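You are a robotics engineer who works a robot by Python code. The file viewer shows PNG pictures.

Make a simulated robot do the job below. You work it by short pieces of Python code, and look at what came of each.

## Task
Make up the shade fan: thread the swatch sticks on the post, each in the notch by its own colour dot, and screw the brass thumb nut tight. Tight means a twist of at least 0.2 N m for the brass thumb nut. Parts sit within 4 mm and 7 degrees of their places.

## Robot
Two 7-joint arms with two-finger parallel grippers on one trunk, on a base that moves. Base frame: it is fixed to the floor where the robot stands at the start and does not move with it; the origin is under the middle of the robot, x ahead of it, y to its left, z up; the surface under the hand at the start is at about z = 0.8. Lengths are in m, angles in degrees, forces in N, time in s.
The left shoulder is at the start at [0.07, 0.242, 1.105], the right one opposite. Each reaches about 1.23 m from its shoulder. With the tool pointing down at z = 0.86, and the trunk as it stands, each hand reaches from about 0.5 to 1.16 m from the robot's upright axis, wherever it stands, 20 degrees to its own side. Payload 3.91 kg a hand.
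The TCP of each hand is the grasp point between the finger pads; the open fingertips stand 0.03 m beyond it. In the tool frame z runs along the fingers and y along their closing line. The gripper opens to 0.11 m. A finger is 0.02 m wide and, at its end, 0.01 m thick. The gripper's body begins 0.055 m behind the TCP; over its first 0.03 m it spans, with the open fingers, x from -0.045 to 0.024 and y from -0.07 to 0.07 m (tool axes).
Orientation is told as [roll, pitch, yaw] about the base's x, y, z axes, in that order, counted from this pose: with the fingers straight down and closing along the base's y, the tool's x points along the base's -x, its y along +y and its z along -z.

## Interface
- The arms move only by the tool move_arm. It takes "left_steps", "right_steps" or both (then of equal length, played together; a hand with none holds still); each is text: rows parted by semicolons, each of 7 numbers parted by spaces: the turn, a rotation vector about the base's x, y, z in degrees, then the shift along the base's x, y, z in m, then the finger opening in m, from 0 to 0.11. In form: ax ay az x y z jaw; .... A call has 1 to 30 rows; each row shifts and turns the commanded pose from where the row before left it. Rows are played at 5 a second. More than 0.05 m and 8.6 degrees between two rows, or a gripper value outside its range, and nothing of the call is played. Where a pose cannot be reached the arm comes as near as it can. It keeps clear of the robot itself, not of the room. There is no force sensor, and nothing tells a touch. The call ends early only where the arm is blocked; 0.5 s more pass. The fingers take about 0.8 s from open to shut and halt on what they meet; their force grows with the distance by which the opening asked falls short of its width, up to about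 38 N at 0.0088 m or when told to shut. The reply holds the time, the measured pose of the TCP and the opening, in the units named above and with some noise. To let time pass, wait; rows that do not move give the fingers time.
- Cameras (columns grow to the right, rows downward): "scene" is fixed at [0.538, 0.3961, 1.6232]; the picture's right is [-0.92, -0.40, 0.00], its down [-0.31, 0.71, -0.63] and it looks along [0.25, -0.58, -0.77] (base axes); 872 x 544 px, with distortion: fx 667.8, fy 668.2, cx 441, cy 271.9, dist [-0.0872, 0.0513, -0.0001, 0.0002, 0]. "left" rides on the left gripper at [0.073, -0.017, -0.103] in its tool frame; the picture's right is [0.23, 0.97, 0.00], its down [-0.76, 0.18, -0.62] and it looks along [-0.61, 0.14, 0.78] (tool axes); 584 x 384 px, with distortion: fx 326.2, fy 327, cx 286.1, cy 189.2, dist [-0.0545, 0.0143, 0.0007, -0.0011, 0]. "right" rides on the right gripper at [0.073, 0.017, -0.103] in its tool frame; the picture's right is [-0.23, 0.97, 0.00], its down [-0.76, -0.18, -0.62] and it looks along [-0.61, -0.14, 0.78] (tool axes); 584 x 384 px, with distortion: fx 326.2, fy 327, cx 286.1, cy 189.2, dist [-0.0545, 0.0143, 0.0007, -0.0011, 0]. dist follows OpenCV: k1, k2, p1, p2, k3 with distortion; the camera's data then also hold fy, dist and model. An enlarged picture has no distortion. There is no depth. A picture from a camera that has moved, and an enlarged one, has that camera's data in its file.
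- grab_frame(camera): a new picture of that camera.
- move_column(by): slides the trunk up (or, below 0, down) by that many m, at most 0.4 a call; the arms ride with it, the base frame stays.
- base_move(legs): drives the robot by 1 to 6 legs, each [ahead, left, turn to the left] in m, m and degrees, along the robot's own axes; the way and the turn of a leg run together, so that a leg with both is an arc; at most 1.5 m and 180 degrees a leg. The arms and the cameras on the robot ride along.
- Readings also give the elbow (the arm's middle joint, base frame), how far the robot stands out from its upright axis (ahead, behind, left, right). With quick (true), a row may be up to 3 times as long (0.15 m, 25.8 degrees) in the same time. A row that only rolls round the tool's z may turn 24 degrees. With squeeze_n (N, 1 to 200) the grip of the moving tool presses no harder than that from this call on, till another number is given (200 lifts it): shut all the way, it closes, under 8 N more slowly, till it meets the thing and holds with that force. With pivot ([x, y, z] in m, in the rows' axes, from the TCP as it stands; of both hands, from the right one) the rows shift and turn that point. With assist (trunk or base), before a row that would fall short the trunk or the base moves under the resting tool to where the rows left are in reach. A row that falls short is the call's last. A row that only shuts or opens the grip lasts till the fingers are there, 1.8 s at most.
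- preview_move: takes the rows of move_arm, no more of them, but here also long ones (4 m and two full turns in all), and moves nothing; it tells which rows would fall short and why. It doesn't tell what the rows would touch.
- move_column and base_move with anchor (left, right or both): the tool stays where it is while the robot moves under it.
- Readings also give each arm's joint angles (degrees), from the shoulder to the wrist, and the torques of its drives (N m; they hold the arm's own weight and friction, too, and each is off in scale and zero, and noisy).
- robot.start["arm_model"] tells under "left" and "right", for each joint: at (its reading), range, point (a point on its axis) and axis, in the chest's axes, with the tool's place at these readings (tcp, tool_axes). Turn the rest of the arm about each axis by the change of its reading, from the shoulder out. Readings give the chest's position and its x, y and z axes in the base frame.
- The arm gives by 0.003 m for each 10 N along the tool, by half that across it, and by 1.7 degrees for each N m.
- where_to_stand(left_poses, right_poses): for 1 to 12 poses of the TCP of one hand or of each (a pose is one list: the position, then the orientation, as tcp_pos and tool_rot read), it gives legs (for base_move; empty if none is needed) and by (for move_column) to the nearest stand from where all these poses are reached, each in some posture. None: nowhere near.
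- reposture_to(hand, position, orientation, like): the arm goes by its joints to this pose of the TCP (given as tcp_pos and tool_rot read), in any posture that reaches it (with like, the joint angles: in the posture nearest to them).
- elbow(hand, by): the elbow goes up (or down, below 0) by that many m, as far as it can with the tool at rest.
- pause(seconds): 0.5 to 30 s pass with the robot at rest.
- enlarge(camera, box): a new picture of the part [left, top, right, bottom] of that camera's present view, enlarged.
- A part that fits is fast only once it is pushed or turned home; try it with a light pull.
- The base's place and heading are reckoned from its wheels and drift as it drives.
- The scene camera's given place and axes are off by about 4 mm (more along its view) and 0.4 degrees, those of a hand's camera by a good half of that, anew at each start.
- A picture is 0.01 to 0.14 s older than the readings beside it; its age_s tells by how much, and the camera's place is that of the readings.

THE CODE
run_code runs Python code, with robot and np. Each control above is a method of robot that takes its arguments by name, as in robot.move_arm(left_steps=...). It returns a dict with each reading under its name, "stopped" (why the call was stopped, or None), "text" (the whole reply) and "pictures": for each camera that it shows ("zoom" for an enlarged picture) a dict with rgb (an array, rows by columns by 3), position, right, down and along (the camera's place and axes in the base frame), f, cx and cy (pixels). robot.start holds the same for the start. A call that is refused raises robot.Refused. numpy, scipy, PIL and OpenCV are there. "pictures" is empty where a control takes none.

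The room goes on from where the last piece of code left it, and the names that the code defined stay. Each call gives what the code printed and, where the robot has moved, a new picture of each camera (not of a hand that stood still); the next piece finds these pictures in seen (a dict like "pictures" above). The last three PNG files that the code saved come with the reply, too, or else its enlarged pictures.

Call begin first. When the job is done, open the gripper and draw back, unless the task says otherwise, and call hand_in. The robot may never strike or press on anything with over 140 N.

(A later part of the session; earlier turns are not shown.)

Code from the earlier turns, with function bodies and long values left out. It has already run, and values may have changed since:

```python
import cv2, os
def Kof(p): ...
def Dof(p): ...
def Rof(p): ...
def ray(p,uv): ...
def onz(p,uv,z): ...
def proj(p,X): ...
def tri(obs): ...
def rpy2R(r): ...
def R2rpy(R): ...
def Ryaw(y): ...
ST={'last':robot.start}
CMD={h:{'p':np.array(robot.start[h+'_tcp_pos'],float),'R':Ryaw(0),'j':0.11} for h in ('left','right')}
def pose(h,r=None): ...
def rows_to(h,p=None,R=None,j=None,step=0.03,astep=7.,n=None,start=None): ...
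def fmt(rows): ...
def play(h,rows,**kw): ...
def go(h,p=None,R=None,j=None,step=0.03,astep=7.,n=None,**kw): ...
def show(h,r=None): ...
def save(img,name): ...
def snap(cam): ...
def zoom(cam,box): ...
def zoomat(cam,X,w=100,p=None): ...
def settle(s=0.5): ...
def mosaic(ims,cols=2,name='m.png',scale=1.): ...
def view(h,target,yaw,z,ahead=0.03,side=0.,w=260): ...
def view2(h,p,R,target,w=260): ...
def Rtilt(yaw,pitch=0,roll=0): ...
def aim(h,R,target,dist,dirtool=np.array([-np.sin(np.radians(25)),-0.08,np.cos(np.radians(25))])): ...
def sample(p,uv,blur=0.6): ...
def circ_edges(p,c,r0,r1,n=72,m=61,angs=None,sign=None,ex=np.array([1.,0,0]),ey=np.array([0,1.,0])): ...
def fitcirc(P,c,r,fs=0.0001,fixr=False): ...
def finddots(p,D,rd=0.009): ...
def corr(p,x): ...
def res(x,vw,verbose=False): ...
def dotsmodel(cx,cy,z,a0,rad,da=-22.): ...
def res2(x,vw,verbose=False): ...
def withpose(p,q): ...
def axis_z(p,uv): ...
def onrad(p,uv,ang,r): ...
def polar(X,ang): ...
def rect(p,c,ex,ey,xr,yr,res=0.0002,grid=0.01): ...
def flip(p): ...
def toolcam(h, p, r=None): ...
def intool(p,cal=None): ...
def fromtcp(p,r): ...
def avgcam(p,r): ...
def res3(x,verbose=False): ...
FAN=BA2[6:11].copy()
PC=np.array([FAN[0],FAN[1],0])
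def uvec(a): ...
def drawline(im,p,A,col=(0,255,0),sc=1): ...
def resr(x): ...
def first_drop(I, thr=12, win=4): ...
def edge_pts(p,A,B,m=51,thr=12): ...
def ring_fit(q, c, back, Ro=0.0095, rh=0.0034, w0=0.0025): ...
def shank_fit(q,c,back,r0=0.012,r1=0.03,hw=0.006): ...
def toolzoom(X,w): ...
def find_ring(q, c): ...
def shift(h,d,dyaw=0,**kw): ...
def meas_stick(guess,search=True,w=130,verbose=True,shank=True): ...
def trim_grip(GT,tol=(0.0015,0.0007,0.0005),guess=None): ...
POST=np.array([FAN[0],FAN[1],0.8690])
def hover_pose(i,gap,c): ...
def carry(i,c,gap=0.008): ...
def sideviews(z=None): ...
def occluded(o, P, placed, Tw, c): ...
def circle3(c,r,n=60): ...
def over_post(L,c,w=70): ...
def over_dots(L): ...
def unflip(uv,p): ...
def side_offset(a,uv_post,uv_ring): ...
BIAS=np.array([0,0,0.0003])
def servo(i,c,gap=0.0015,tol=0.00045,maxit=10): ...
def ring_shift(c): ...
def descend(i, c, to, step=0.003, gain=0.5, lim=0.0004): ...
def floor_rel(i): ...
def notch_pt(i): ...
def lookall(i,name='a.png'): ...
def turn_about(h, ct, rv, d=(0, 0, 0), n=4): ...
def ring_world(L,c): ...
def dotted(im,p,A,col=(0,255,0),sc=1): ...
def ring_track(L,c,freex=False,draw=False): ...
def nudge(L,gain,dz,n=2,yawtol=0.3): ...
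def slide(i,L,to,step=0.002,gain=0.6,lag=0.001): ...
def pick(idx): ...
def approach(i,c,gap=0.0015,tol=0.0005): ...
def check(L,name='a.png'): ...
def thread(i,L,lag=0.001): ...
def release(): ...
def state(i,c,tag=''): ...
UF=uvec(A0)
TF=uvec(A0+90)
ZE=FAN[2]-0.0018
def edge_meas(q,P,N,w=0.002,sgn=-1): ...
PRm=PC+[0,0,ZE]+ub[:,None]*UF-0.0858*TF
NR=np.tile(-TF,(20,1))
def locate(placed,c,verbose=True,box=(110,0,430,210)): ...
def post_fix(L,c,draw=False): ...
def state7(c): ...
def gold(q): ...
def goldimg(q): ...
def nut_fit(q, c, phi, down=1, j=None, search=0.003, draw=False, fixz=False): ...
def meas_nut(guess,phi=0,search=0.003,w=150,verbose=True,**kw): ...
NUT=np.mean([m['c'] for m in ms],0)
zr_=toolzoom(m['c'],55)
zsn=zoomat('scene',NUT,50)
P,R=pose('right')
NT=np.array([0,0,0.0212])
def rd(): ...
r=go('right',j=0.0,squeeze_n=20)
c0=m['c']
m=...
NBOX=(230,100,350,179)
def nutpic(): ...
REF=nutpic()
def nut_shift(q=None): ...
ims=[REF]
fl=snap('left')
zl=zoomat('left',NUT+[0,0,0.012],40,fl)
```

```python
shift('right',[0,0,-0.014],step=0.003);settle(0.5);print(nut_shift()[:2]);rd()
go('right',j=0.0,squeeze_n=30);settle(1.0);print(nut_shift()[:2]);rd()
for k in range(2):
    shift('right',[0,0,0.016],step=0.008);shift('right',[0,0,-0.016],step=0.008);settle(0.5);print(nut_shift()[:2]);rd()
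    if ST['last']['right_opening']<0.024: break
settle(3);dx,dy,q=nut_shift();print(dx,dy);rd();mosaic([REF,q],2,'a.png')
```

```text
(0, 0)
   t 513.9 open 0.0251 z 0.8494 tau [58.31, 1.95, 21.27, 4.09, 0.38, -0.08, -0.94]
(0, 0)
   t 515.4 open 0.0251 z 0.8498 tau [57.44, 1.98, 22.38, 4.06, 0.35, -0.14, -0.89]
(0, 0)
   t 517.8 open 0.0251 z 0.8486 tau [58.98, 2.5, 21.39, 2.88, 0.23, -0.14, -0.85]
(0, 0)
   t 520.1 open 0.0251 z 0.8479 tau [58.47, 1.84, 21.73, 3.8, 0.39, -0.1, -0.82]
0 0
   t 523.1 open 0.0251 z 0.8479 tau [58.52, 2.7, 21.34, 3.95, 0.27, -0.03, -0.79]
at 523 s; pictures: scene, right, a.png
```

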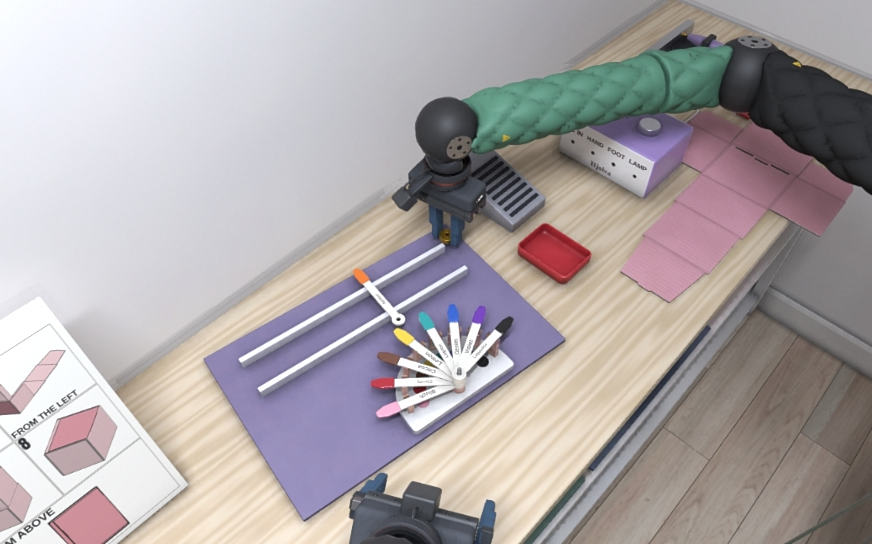

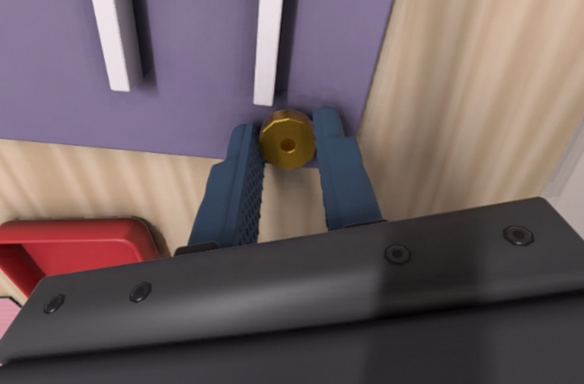

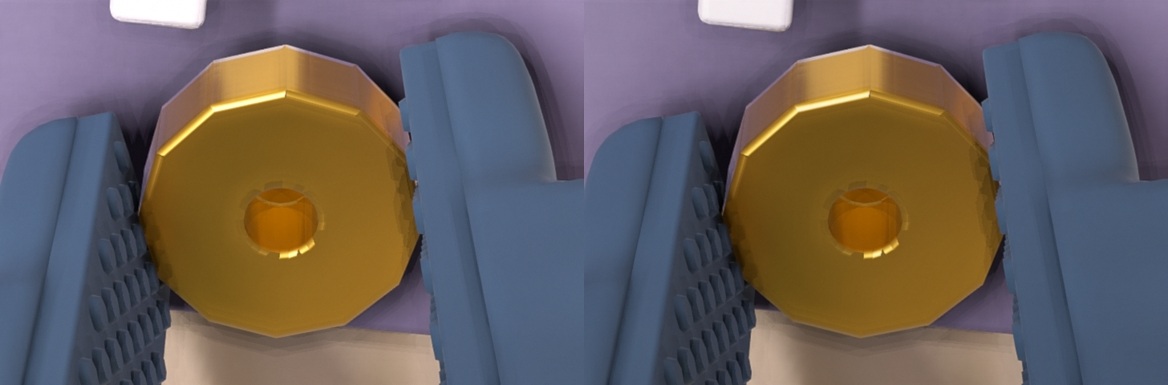

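```python
CN=np.array([0.0004,0.0001,0.0210]);NTH=0.013
go('right',np.r_[CMD['right']['p'][:2],0.878],step=0.005);assert ST['last']['right_opening']>0.024
mid=POST+0.17*uvec(-65);go('right',[mid[0],mid[1],0.89],Ryaw(-45),step=0.01,astep=4);assert ST['last']['right_opening']>0.024
go('right',[mid[0],mid[1],0.92],step=0.006)
go('right',[POST[0],POST[1],0.92],Ryaw(15),step=0.01,astep=4);assert ST['last']['right_opening']>0.024
go('right',[POST[0],POST[1],POST[2]+0.008+NTH+CN[2]],step=0.004);settle(0.8);show('right');print(nut_shift()[:2])
a,b=sideviews(POST[2]+0.004)
mosaic([zoom('right',(110,0,430,210)),nutpic(),flip(a),flip(b)],2,'a.png')
```

```text
right t 535.7 [ 0.7005 -0.0273  0.9139] [-0.1 -0.1 15.1] open 0.0251 cmd [ 0.7025 -0.0296  0.911 ] [ 0.  0. 15.] q [81.8, 32.5, -80.0, 110.2, -95.2, 97.5, -118.4]
(0, -1)
at 536 s; pictures: scene, right, a.png
```

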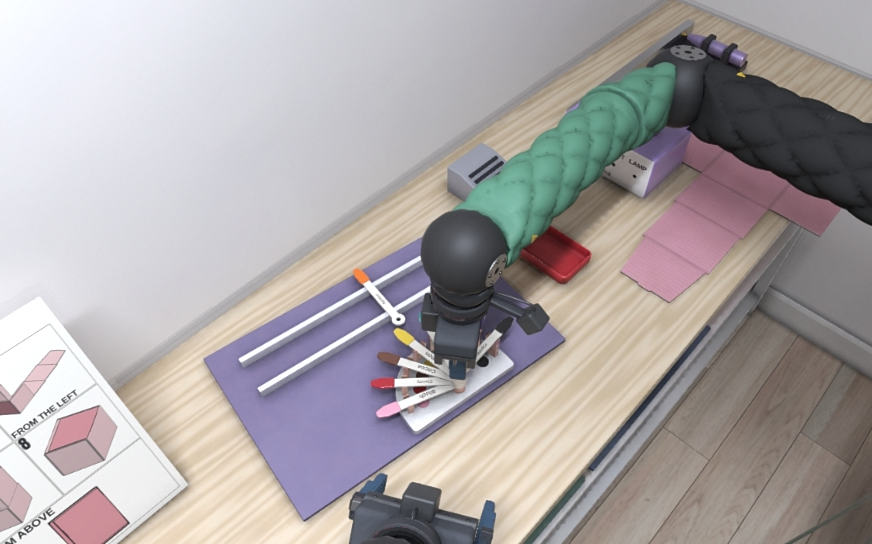

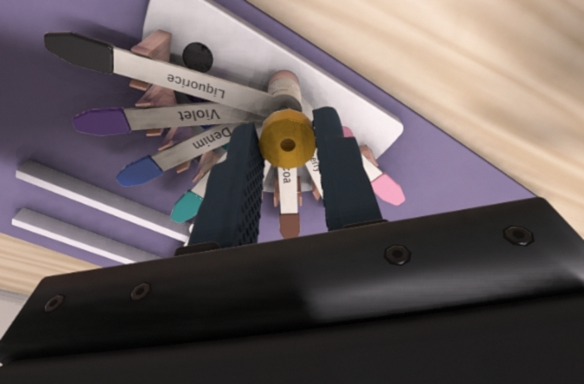

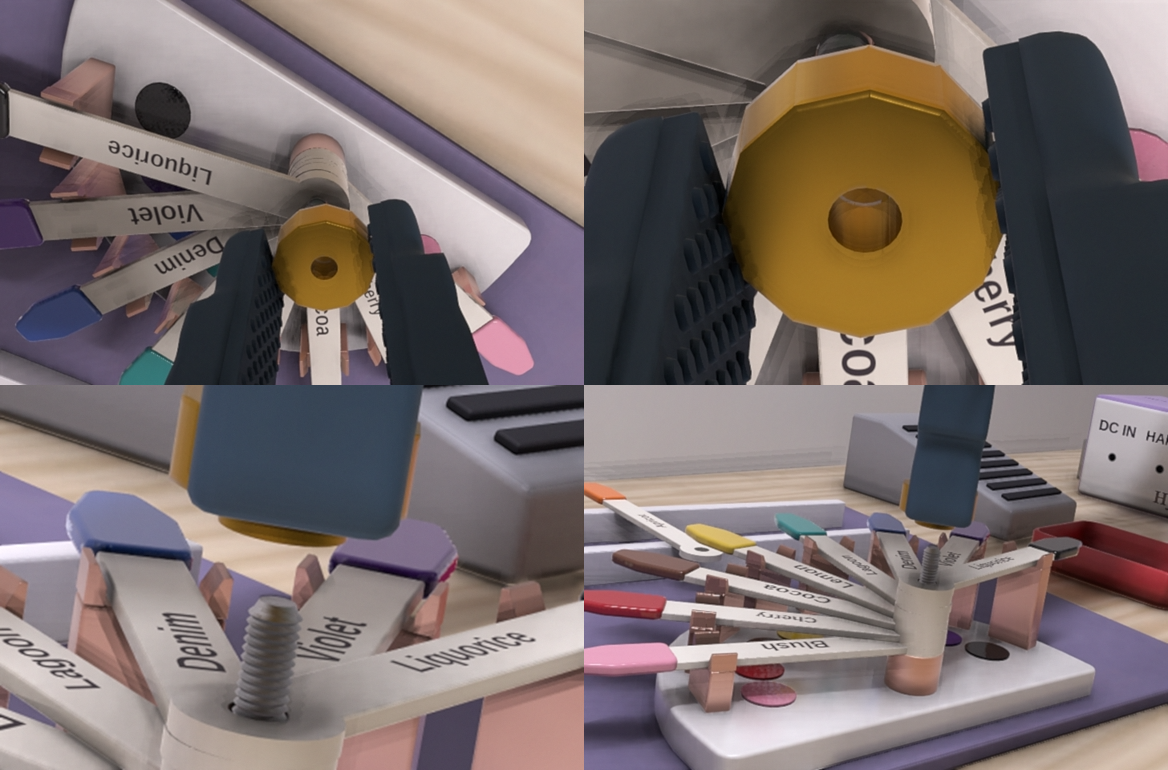

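```python
def mirror(P): Q=P-PC;return P-2*np.outer(Q@TF,TF)
tb=np.r_[np.linspace(-0.078,-0.002,50),np.linspace(0.002,0.078,50)]
PB2=PC+[0,0,ZE]-0.0179*UF+tb[:,None]*TF
EP=np.vstack([PB2,PRm+NR*0.00027,mirror(PRm+NR*0.00027)]);EN=np.vstack([np.tile(-UF,(100,1)),NR,-NR])
_occ=occluded
def occluded(o,P,placed,Tw,c):
    occ=_occ(o,P,placed,Tw,c)
    def at(z): return o+(P-o)*((z-o[2])/(P[:,2]-o[2]))[:,None]
    for z in np.arange(FAN[2]+0.001,0.859,0.003):
        Q=at(z)-PC;occ|=np.hypot(Q[:,0],Q[:,1])<0.0115
        for i in range(8):
            if z<FAN[2]+0.0195+0.003*i:
                u=uvec(FAN[3]-22*i);t=uvec(FAN[3]-22*i+90);occ|=(np.abs(Q@u-0.0733)<0.0055)&(np.abs(Q@t)<0.011)
    for z in np.arange(0.86,0.897,0.004):
        Q=at(z)-PC;occ|=np.hypot(Q[:,0],Q[:,1])<0.0165
    return occ
NL=uvec(-74.7);TL=uvec(15.3)
def side_rect(zc=0.008,res=0.00008,w=62):
    fl=snap('left');a=zoomat('left',POST+[0,0,zc-0.004],w+14,fl)
    return a
def show_side(a,off=(0,0),res=0.00008,zr=(-0.014,0.024)):
    return rect(a,POST+off[0]*TL+[0,0,off[1]],-TL,np.array([0,0,1.]),(-0.02,0.02),zr,res,grid=0.005)
def nutstate(tag=''):
    L=locate(8,None,verbose=False);e=L['p']+L['R']@(CN+[0,0,NTH])-POST+BIAS;L['e']=e
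    print(tag,'nut bottom-post',(e*1e3).round(2),'side view: right %.2f away %.2f'%(-e@TL*1e3,e@NL*1e3),'rpy',R2rpy(L['R']).round(2),L['n'],'read-vis',((np.array(ST['last']['right_tcp_pos'])-L['p'])*1e3).round(1))
    return L
L1=nutstate();a1=side_rect()
go('right',R=Ryaw(-75),astep=6);settle(0.8)
L2=nutstate();a2=side_rect()
mosaic([over_dots(L1),over_dots(L2)],2,'a.png');mosaic([show_side(a1),show_side(a2)],2,'b.png',1.6)
```

```text
nut bottom-post [-1.06  1.92 10.6 ] side view: right 0.52 away -2.13 rpy [-0.1  -0.08 15.13] [  0   0   0   0   0   0   0  52 109] read-vis [-1.3  0.4  0.6]
 nut bottom-post [-0.64  1.42  9.53] side view: right 0.25 away -1.54 rpy [ -0.25  -0.18 -74.94] [24 10  8  1  0  0  0  0 56] read-vis [-0.1  1.2  0.9]
at 540 s; pictures: scene, right, a.png, b.png
```

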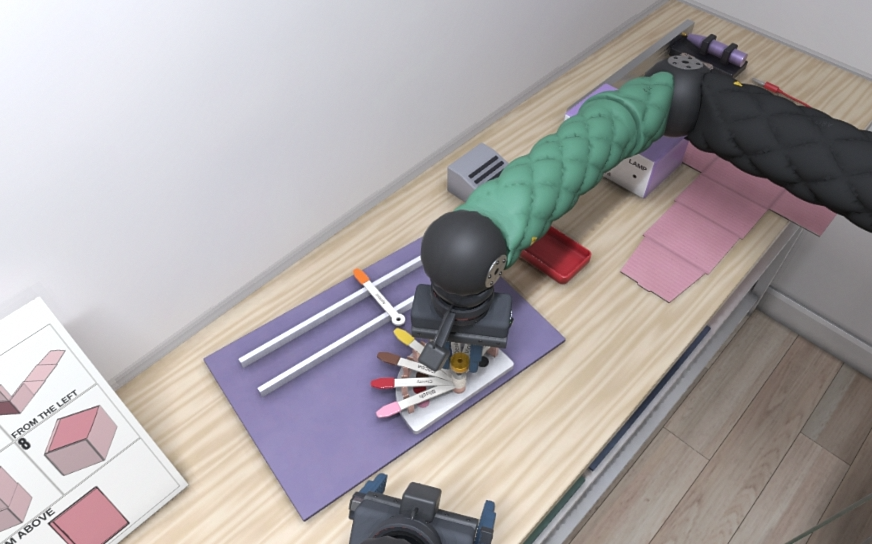

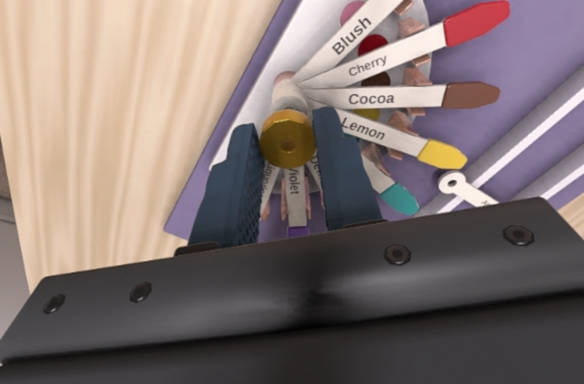

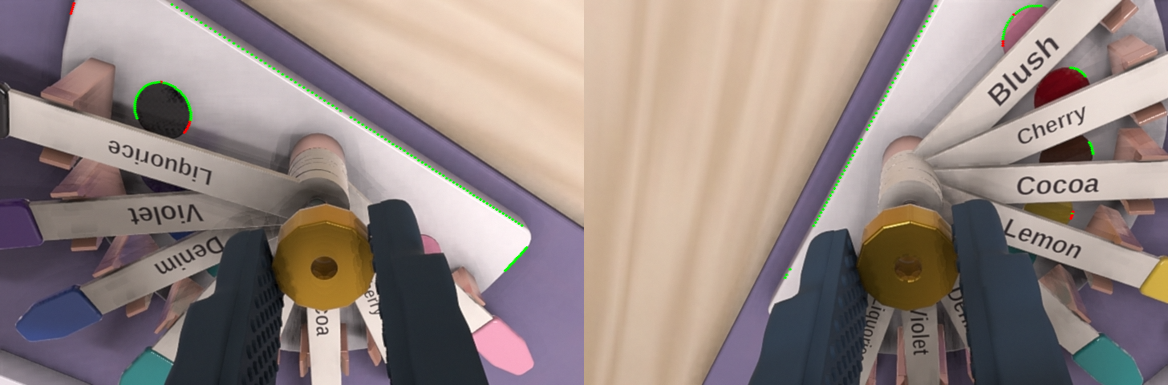

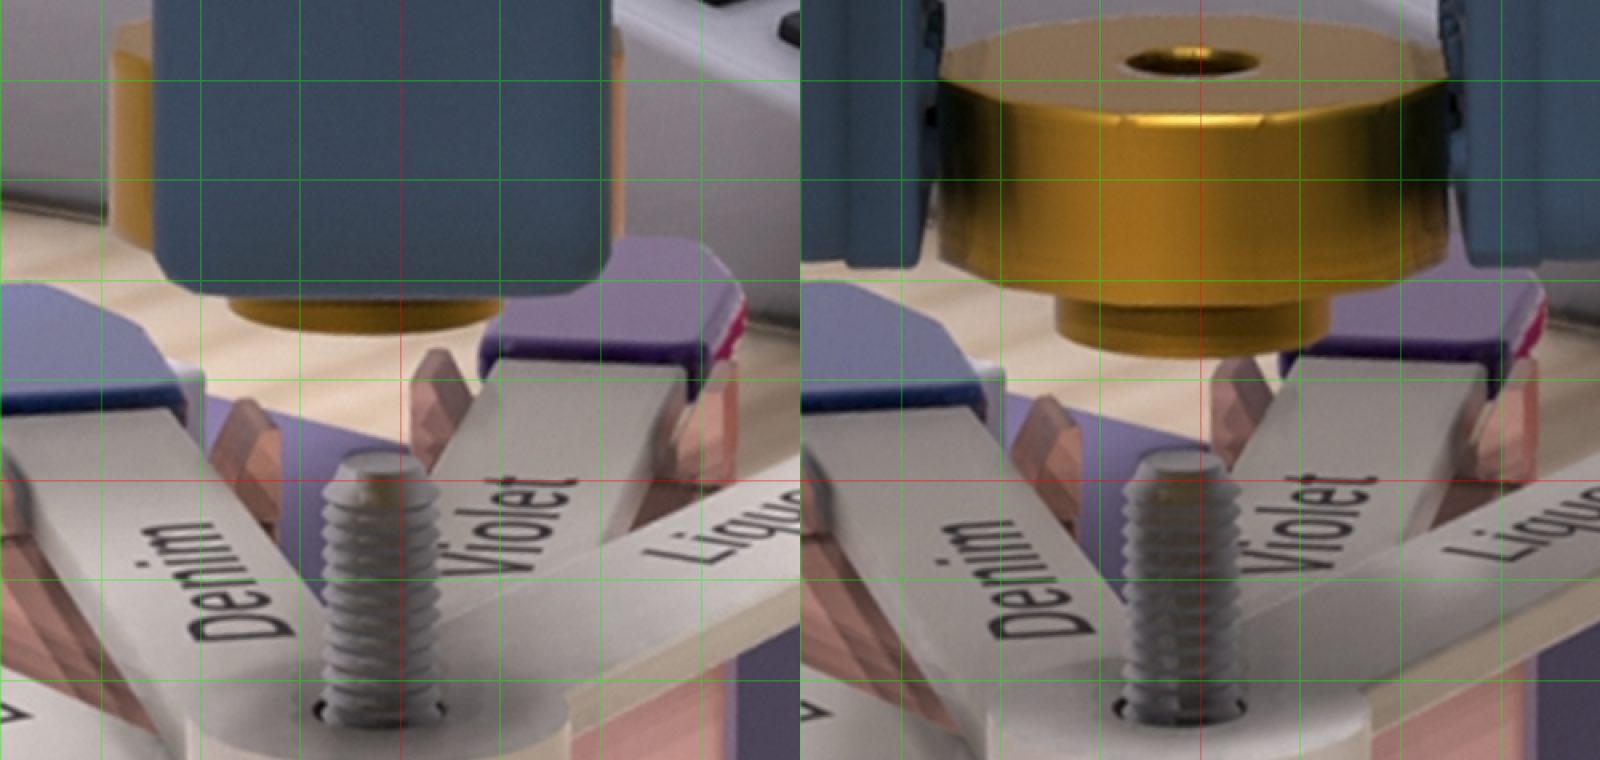

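```python
NR_=0.01323;NA=NR_*np.cos(np.radians(15))
CN=np.array([-0.0008,-0.00015,0.0232])
turn_about('right',CN,[0,0,120],n=20);settle(0.7);show('right')
L=nutstate()
for it in range(10):
    lat=np.hypot(*L['e'][:2])
    if lat<0.0004 and L['e'][2]<0.0022: break
    shift('right',np.r_[-0.6*L['e'][:2],max(0.0015-L['e'][2]+(0.001 if lat>0.001 else 0),-0.003)],n=2);settle(0.5);L=nutstate()
a=side_rect();print(nut_shift()[:2])
mosaic([over_dots(L),show_side(a)],2,'a.png',1.4)
```

```text
right t 544.9 [ 0.7    -0.0288  0.913 ] [ 0.  0. 45.] open 0.0251 cmd [ 0.7019 -0.0309  0.911 ] [ 0.  0. 45.] q [82.6, 32.9, -80.5, 110.5, -94.5, 97.1, -148.3]
 nut bottom-post [-0.77  0.37  8.14] side view: right 0.64 away -0.56 rpy [-0.   -0.01 45.05] [ 0  0  0  0  0  2  6 36 41] read-vis [-1.1  0.9 -0. ]
 nut bottom-post [-0.5   0.74  5.05] side view: right 0.28 away -0.84 rpy [-0.04 -0.05 45.02] [ 0  0  0  0  0  2  5 35 41] read-vis [-0.7 -0.5 -0.2]
 nut bottom-post [-1.1  -0.46  1.94] side view: right 1.19 away 0.15 rpy [-0.04 -0.06 45.01] [ 0  0  0  0  0  2  5 46 40] read-vis [-0.8  0.4 -0.4]
 nut bottom-post [ 0.35 -0.54  2.32] side view: right -0.19 away 0.61 rpy [-0.04 -0.04 45.  ] [ 0  0  0  0  0  1  5 37 40] read-vis [-0.8  1.1 -0.5]
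 nut bottom-post [-0.43 -0.47  0.74] side view: right 0.54 away 0.34 rpy [-0.03 -0.03 45.02] [ 0  0  0  0  0  2  6 43 40] read-vis [-1.2 -0.3 -0.1]
 nut bottom-post [ 0.19 -0.56  2.71] side view: right -0.04 away 0.59 rpy [ 0.   -0.05 45.  ] [ 0  0  0  0  0  2  5 41 41] read-vis [-1.3  0.1  1.2]
 nut bottom-post [-0.64 -0.46  2.06] side view: right 0.74 away 0.27 rpy [-0.04 -0.05 45.01] [ 0  0  0  0  0  1  6 46 40] read-vis [-1.3 -0.7  0.2]
 nut bottom-post [-0.48  0.    0.65] side view: right 0.46 away -0.13 rpy [ 0.02 -0.02 45.01] [ 0  0  0  0  0  1  6 46 40] read-vis [-1.1 -0.2 -0.9]
 nut bottom-post [ 0.16 -0.1   1.44] side view: right -0.13 away 0.14 rpy [ 0.03 -0.05 45.  ] [ 0  0  0  0  0  1  6 39 40] read-vis [ 0.4 -0.1  0.8]
(0, -1)
at 554 s; pictures: scene, right, a.png
```

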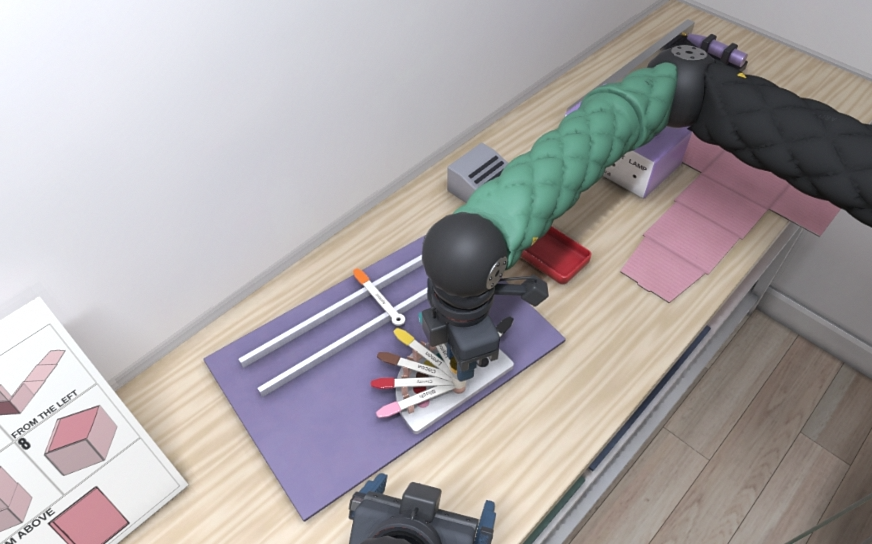

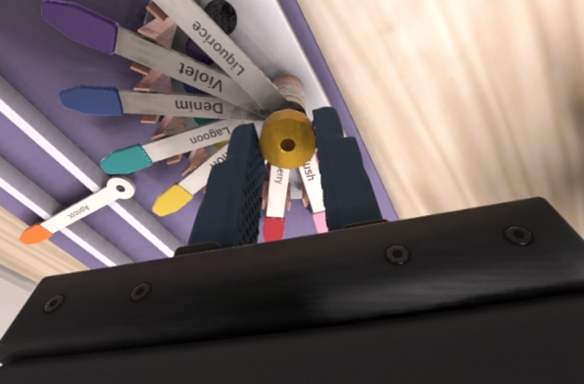

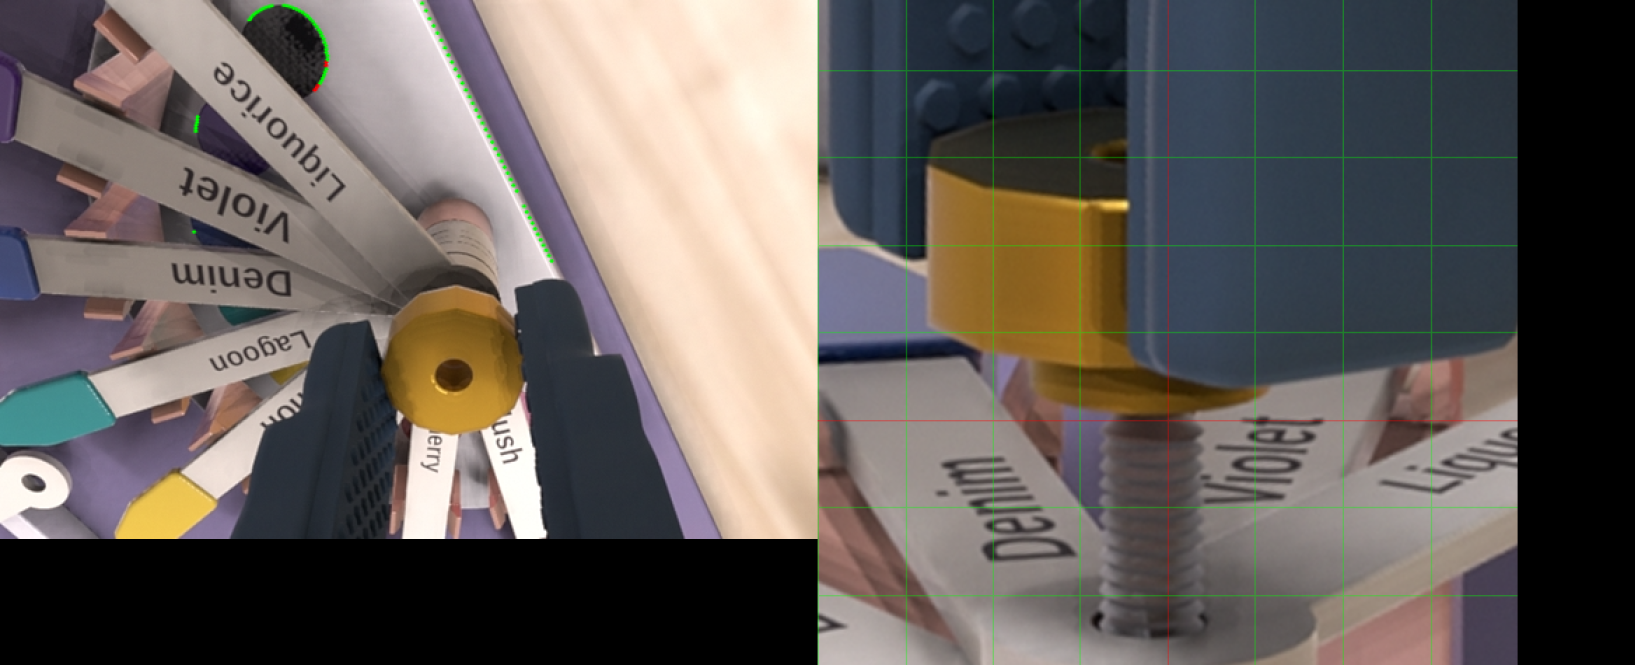

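```python
off0=CMD['right']['p'][2]-L['p'][2];print(off0)
for it in range(7):
    shift('right',np.r_[-0.4*L['e'][:2],-0.001],n=2);settle(0.5);L=nutstate()
    lagz=(L['p'][2]-CMD['right']['p'][2]+off0);print('   lag %.2f'%(lagz*1e3),nut_shift()[:2],ST['last']['right_joint torques'])
    if lagz>0.0014 and L['e'][2]<0: break
    if L['e'][2]<-0.0045: break
a=side_rect()
mosaic([over_dots(L),show_side(a)],2,'a.png',1.4)
```

```text
-0.0017620189077283133
 nut bottom-post [0.35 0.85 0.21] side view: right -0.57 away -0.73 rpy [-0.04 -0.02 45.02] [ 0  0  0  0  0  1  6 33 40] read-vis [-0.5  0.8 -0.1]
   lag -0.23 (0, -1) [58.8, -0.69, 21.66, 2.81, 0.35, -0.09, -0.93]
 nut bottom-post [ 0.86  0.46 -0.09] side view: right -0.95 away -0.21 rpy [-0.04 -0.02 45.01] [ 0  0  0  0  0  1  5 35 39] read-vis [-1.   0.1  0.4]
   lag 0.47 (0, -1) [58.62, -0.44, 20.54, 2.46, 0.39, -0.08, -0.9]
 nut bottom-post [-0.29  0.5  -0.98] side view: right 0.15 away -0.56 rpy [-0.02 -0.05 45.  ] [ 0  0  0  0  0  1  6 47 40] read-vis [-0.8  0.3 -0.2]
   lag 0.58 (0, -1) [57.91, -0.43, 21.47, 2.03, 0.24, -0.15, -0.77]
 nut bottom-post [ 0.2  -0.02 -2.33] side view: right -0.18 away 0.07 rpy [ 0.03 -0.07 45.  ] [ 0  0  0  0  0  1  6 46 39] read-vis [-1.1  0.6 -0.5]
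   lag 0.23 (0, -1) [58.86, -0.37, 20.42, 2.79, 0.37, -0.07, -0.73]
 nut bottom-post [-0.41  0.46 -3.57] side view: right 0.27 away -0.55 rpy [-0.01 -0.   45.03] [ 0  0  0  0  0  1  5 48 39] read-vis [-0.3 -0.4 -0. ]
   lag -0.01 (0, -1) [58.89, -1.05, 20.84, 2.92, 0.46, -0.11, -0.91]
 nut bottom-post [ 0.2   0.44 -4.59] side view: right -0.31 away -0.38 rpy [-0.02  0.   45.01] [ 0  0  0  0  0  1  5 46 39] read-vis [-0.1 -0.3 -0. ]
   lag -0.03 (0, -1) [59.45, -0.68, 20.53, 2.62, 0.43, -0.06, -0.73]
at 561 s; pictures: scene, right, a.png
```

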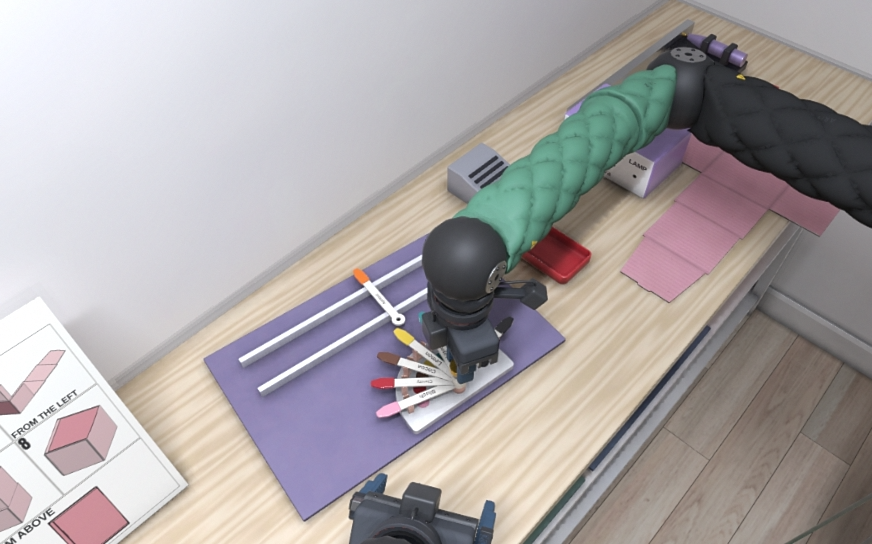

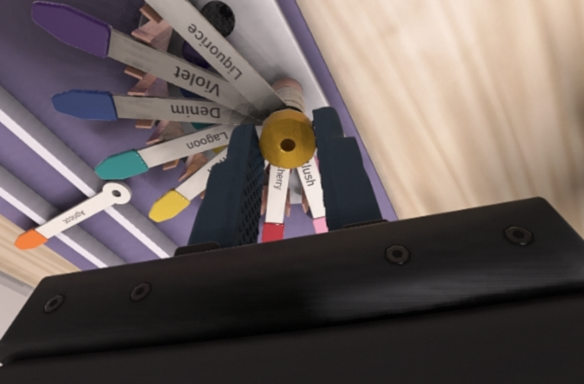

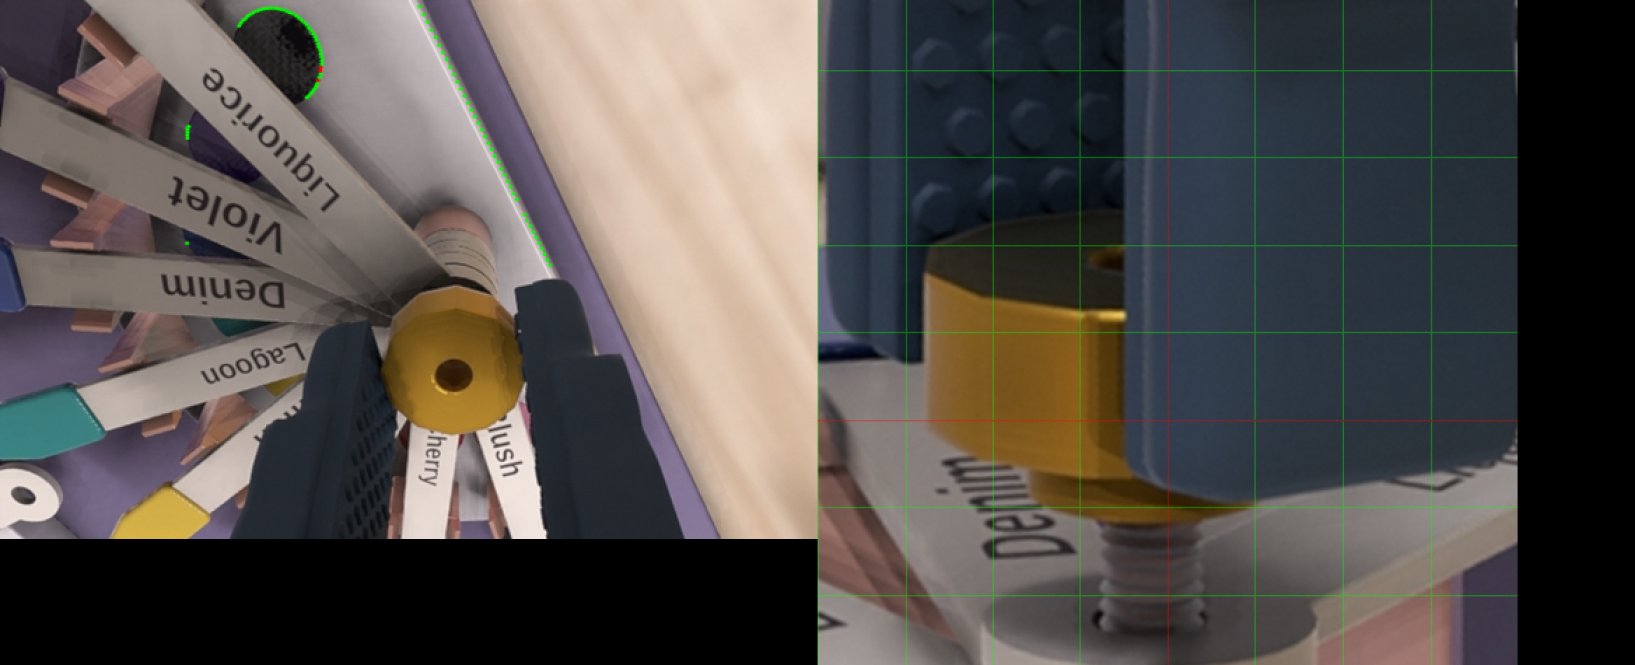

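```python
for it in range(9):
    shift('right',np.r_[-0.4*L['e'][:2],-0.001],n=2);settle(0.5);L=nutstate()
    lagz=(L['p'][2]-CMD['right']['p'][2]+off0);sh=nut_shift()[:2];print('   lag %.2f'%(lagz*1e3),sh,ST['last']['right_joint torques'])
    if lagz>0.0013 or abs(sh[1]+1)>3: break
    if L['e'][2]<-0.0108: break
a=side_rect()
mosaic([over_dots(L),show_side(a)],2,'a.png',1.4)
```

```text
nut bottom-post [ 0.27  0.68 -5.49] side view: right -0.44 away -0.59 rpy [-0.08  0.11 44.99] [ 0  0  0  0  0  1  5 48 38] read-vis [-1.1 -0.8 -0.7]
   lag 0.07 (0, -1) [59.05, -2.52, 20.48, 2.47, 0.38, -0.38, -0.86]
 nut bottom-post [ 0.63  0.27 -6.73] side view: right -0.68 away -0.10 rpy [ 0.   -0.04 44.99] [ 0  0  0  0  0  0  5 47 36] read-vis [-0.5  0.8  0.5]
   lag -0.17 (0, -1) [58.72, -0.63, 21.17, 2.52, 0.24, -0.06, -0.98]
 nut bottom-post [ 0.19 -0.37 -7.34] side view: right -0.08 away 0.41 rpy [ 0.07 -0.06 45.  ] [ 0  0  0  0  0  0  6 47 39] read-vis [-0.1  0.2  0.5]
   lag 0.22 (0, -1) [58.58, -0.53, 20.38, 3.0, 0.21, 0.01, -0.8]
 nut bottom-post [ 0.09  0.05 -9.26] side view: right -0.10 away -0.02 rpy [-0.    0.02 45.02] [ 0  0  0  0  0  1  5 46 38] read-vis [-0.9 -0.6  0.7]
   lag -0.70 (0, -1) [59.22, -0.59, 21.16, 2.84, 0.23, -0.11, -0.72]
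 nut bottom-post [ 0.04  0.07 -9.23] side view: right -0.06 away -0.06 rpy [-0.08 -0.07 45.02] [ 0  0  0  0  0  0  5 47 37] read-vis [-0.8 -0.6  0.6]
   lag 0.33 (-1, -1) [57.09, -1.24, 19.9, 4.67, 0.8, 0.13, -0.81]
 nut bottom-post [ 0.05  0.   -9.12] side view: right -0.05 away 0.01 rpy [-0.   -0.15 45.01] [ 0  0  0  0  0  0  5 47 37] read-vis [-1.  -0.5  0.5]
   lag 1.44 (-1, -1) [54.57, -1.13, 18.52, 4.59, 0.78, 0.06, -1.01]
at 567 s; pictures: scene, right, a.png
```

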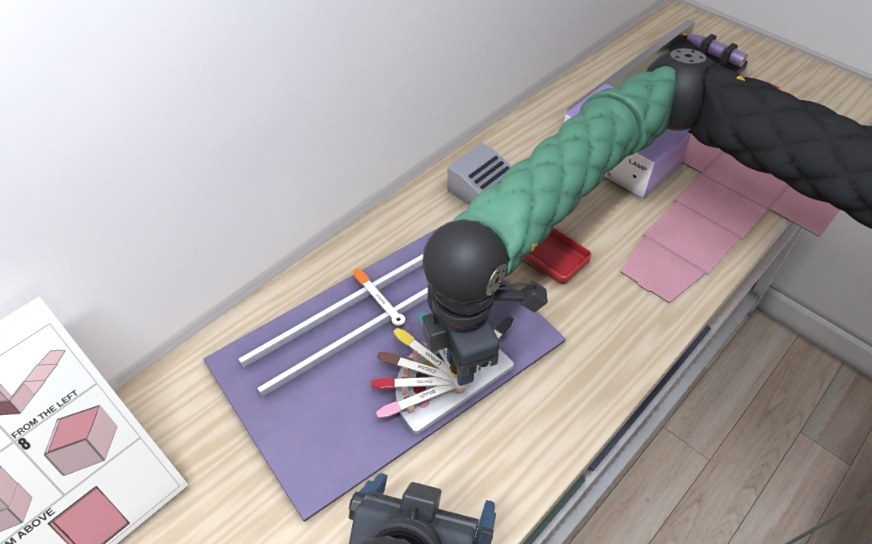

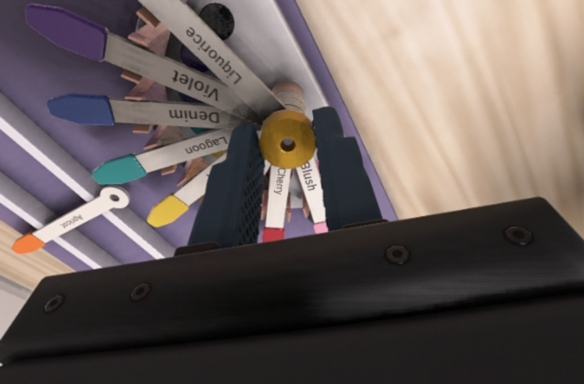

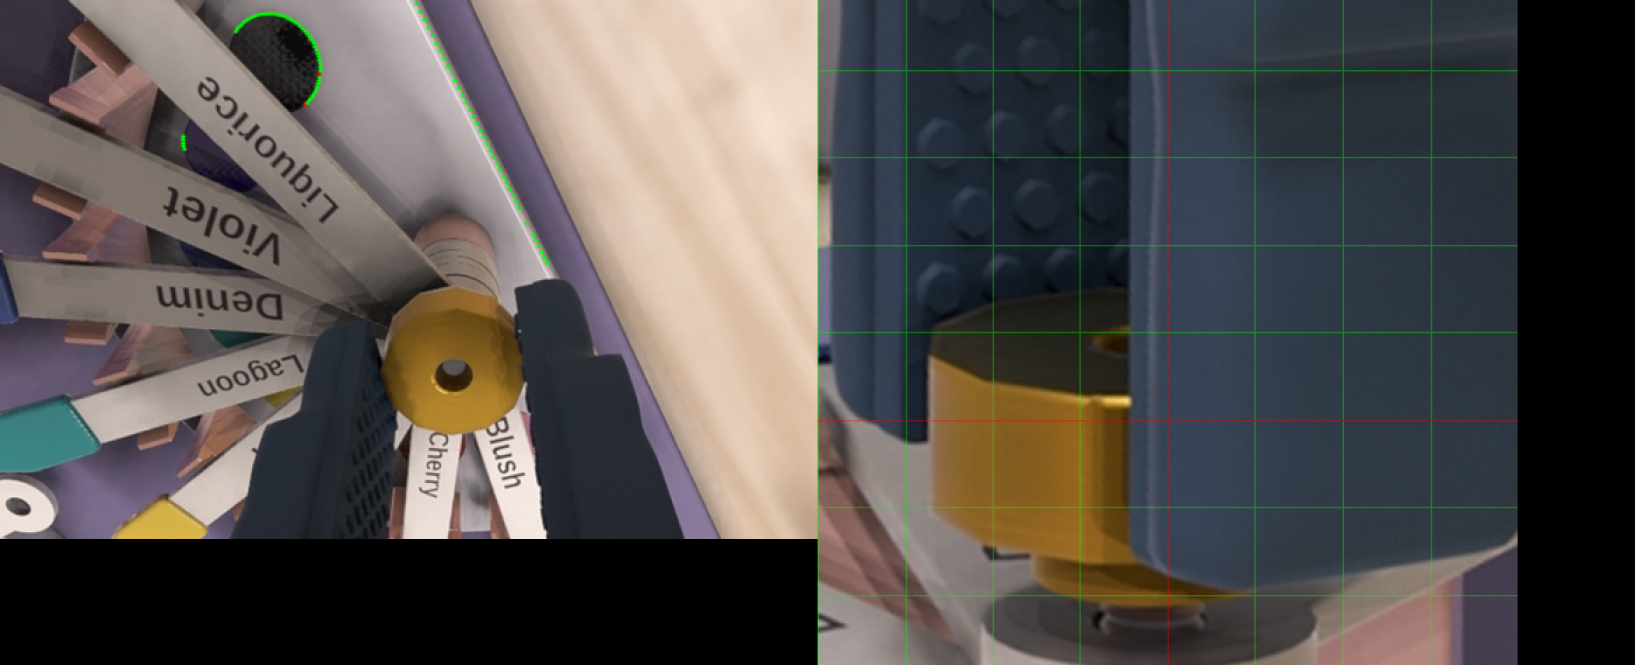

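```python
def tq(n=4):
    T_=[ST['last']['right_joint torques']]
    for k in range(n): T_.append(settle(0.5)['right_joint torques'])
    return np.mean(T_[1:],0)
T0=tq(8);print('rest',T0)
shift('right',[0,0,0.0007],n=1)
def cyaw(): return R2rpy(CMD['right']['R'])[2]
def turn(deg,pitch=0.001,n=None):
    return turn_about('right',CN,[0,0,deg],d=[0,0,pitch*deg/360],n=n or max(1,int(np.ceil(abs(deg)/7.5))))
for k in range(4):
    r=turn(-30);t1=r['right_joint torques'][6];T_=tq(2);r=ST['last']
    print('cmd yaw %.1f'%cyaw(),r['right_tool_rot'],'q7',r['right_joint angles'][6],'tau7 %.2f %.2f'%(t1,T_[6]),'tau',T_.round(1),'open',r['right_opening'],nut_shift()[:2])
    if abs(T_[6]-T0[6])>0.35: break
L=nutstate();a=side_rect()
mosaic([nutpic(),show_side(a)],2,'a.png',1.4)
```

```text
rest [55.32   -0.935  18.9313  4.07    0.75    0.1038 -0.8137]
cmd yaw 15.0 [-0.1, 0.1, 15.1] q7 -118.6 tau7 -1.14 -0.90 tau [58.2 -1.2 20.2  2.1  0.2 -0.3 -0.9] open 0.0251 (-1, -1)
cmd yaw -15.0 [0.0, 0.3, -14.7] q7 -88.9 tau7 -0.87 -0.80 tau [60.6  0.8 22.   1.8  0.   0.2 -0.8] open 0.0251 (-1, -1)
cmd yaw -45.0 [-0.2, 0.2, -45.0] q7 -58.7 tau7 -1.05 -0.82 tau [57.8 -1.8 20.5  3.4  0.2 -0.5 -0.8] open 0.0251 (-1, -1)
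cmd yaw -75.0 [-0.2, 0.1, -74.7] q7 -29.0 tau7 -0.89 -0.83 tau [58.3 -1.5 20.   3.4  0.3 -0.4 -0.8] open 0.0251 (-1, -1)
 nut bottom-post [ 0.03 -0.08 -9.43] side view: right -0.01 away 0.09 rpy [ -0.17  -0.   -74.8 ] [27 10  8  4  0  0  0  0 48] read-vis [-0.2  0.1  0.5]
at 580 s; pictures: scene, right, a.png
```

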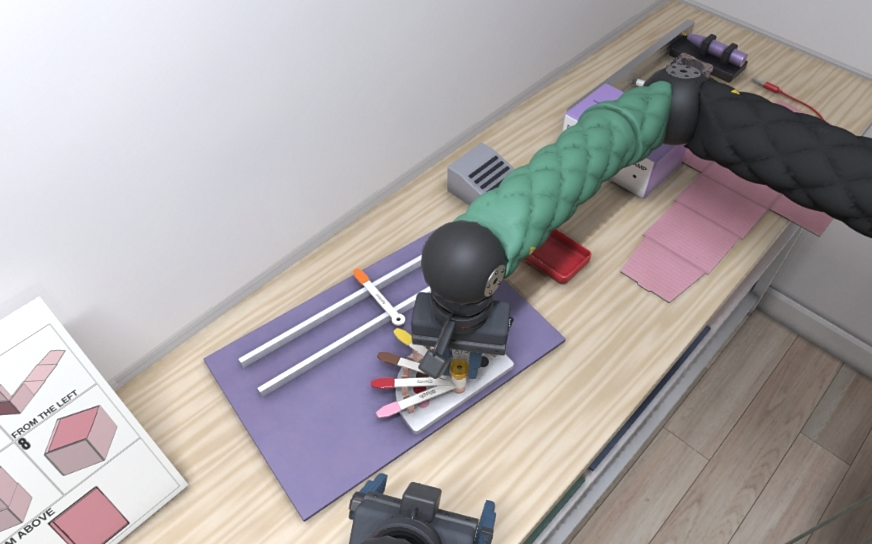

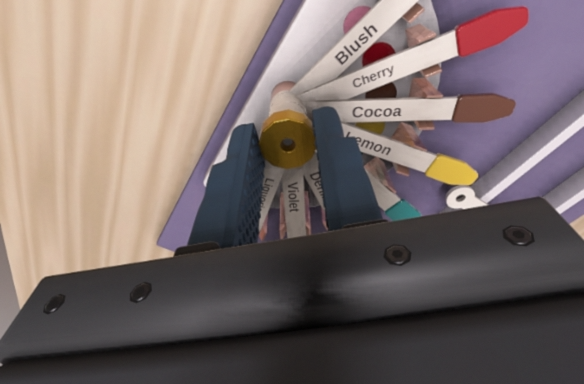

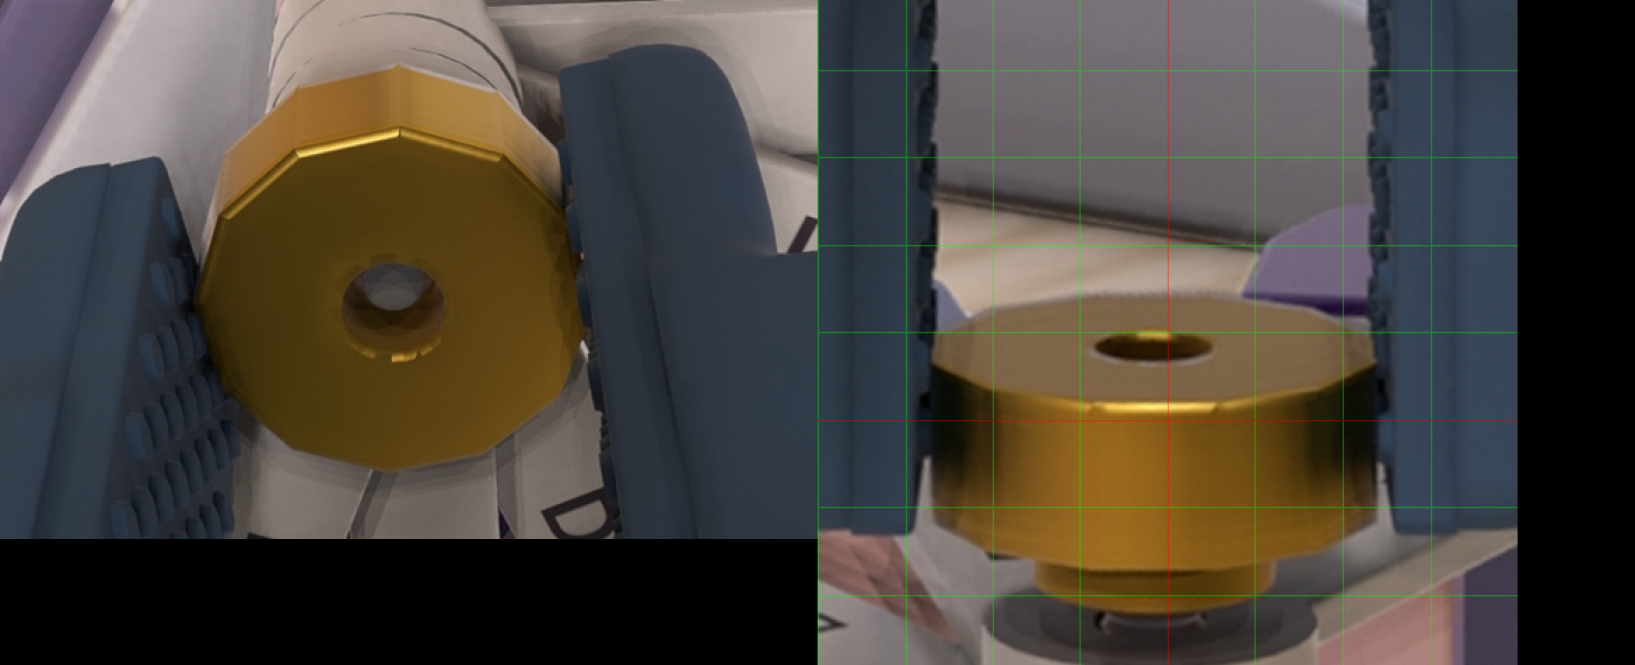

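```python
TOT=120
def stroke(nsteps,deg=30,lim=0.25):
    global TOT
    for k in range(nsteps):
        r=turn(-deg);TOT+=deg;t1=r['right_joint torques'][6];T_=tq(2);r=ST['last']
        print('total',TOT,'cmd yaw %.1f'%cyaw(),r['right_tool_rot'],'q7',r['right_joint angles'][6],'tau7 %.2f %.2f'%(t1,T_[6]),'tau',T_[:6].round(1),'open',r['right_opening'],nut_shift()[:2])
        if abs(T_[6]-T0[6])>lim: return False
    return True
stroke(6)
print([l for l in ST['last']['text'].split('\n') if 'allow' in l])
L=nutstate();a=side_rect()
mosaic([nutpic(),show_side(a)],2,'a.png',1.4)
```

```text
total 150 cmd yaw -105.0 [0.0, -0.2, -104.8] q7 1.0 tau7 -0.89 -0.87 tau [59.  -1.8 20.   4.   0.4 -0.6] open 0.0251 (0, -1)
total 180 cmd yaw -135.0 [0.0, -0.5, -134.6] q7 30.5 tau7 -0.97 -0.93 tau [58.  -1.6 20.1  3.5  0.3 -0.3] open 0.0251 (-1, -1)
total 210 cmd yaw -165.0 [0.1, -0.1, -164.7] q7 60.6 tau7 -0.84 -0.81 tau [59.7 -0.2 22.2  3.  -0.1  0. ] open 0.0251 (-1, 0)
total 240 cmd yaw 165.0 [0.0, -0.3, 165.3] q7 90.5 tau7 -1.20 -0.86 tau [59.5  0.3 21.   2.8 -0.1 -0. ] open 0.0251 (-1, 0)
total 270 cmd yaw 135.0 [0.1, -0.1, 135.0] q7 120.6 tau7 -0.89 -0.72 tau [61.1  1.3 21.8  2.9 -0.2  0.2] open 0.0251 (-1, 0)
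total 300 cmd yaw 105.0 [-0.1, -0.1, 105.3] q7 150.6 tau7 -1.08 -0.85 tau [58.2  1.4 20.3  3.5  0.3  0.9] open 0.0251 (-23, -25)
[]
 nut bottom-post [  0.01   0.05 -10.01] side view: right -0.02 away -0.04 rpy [ -0.08  -0.12 105.29] [ 0  0  2  5  8  2  0 10 41] read-vis [-0.1  0.8 -0.1]
at 593 s; pictures: scene, right, a.png
```

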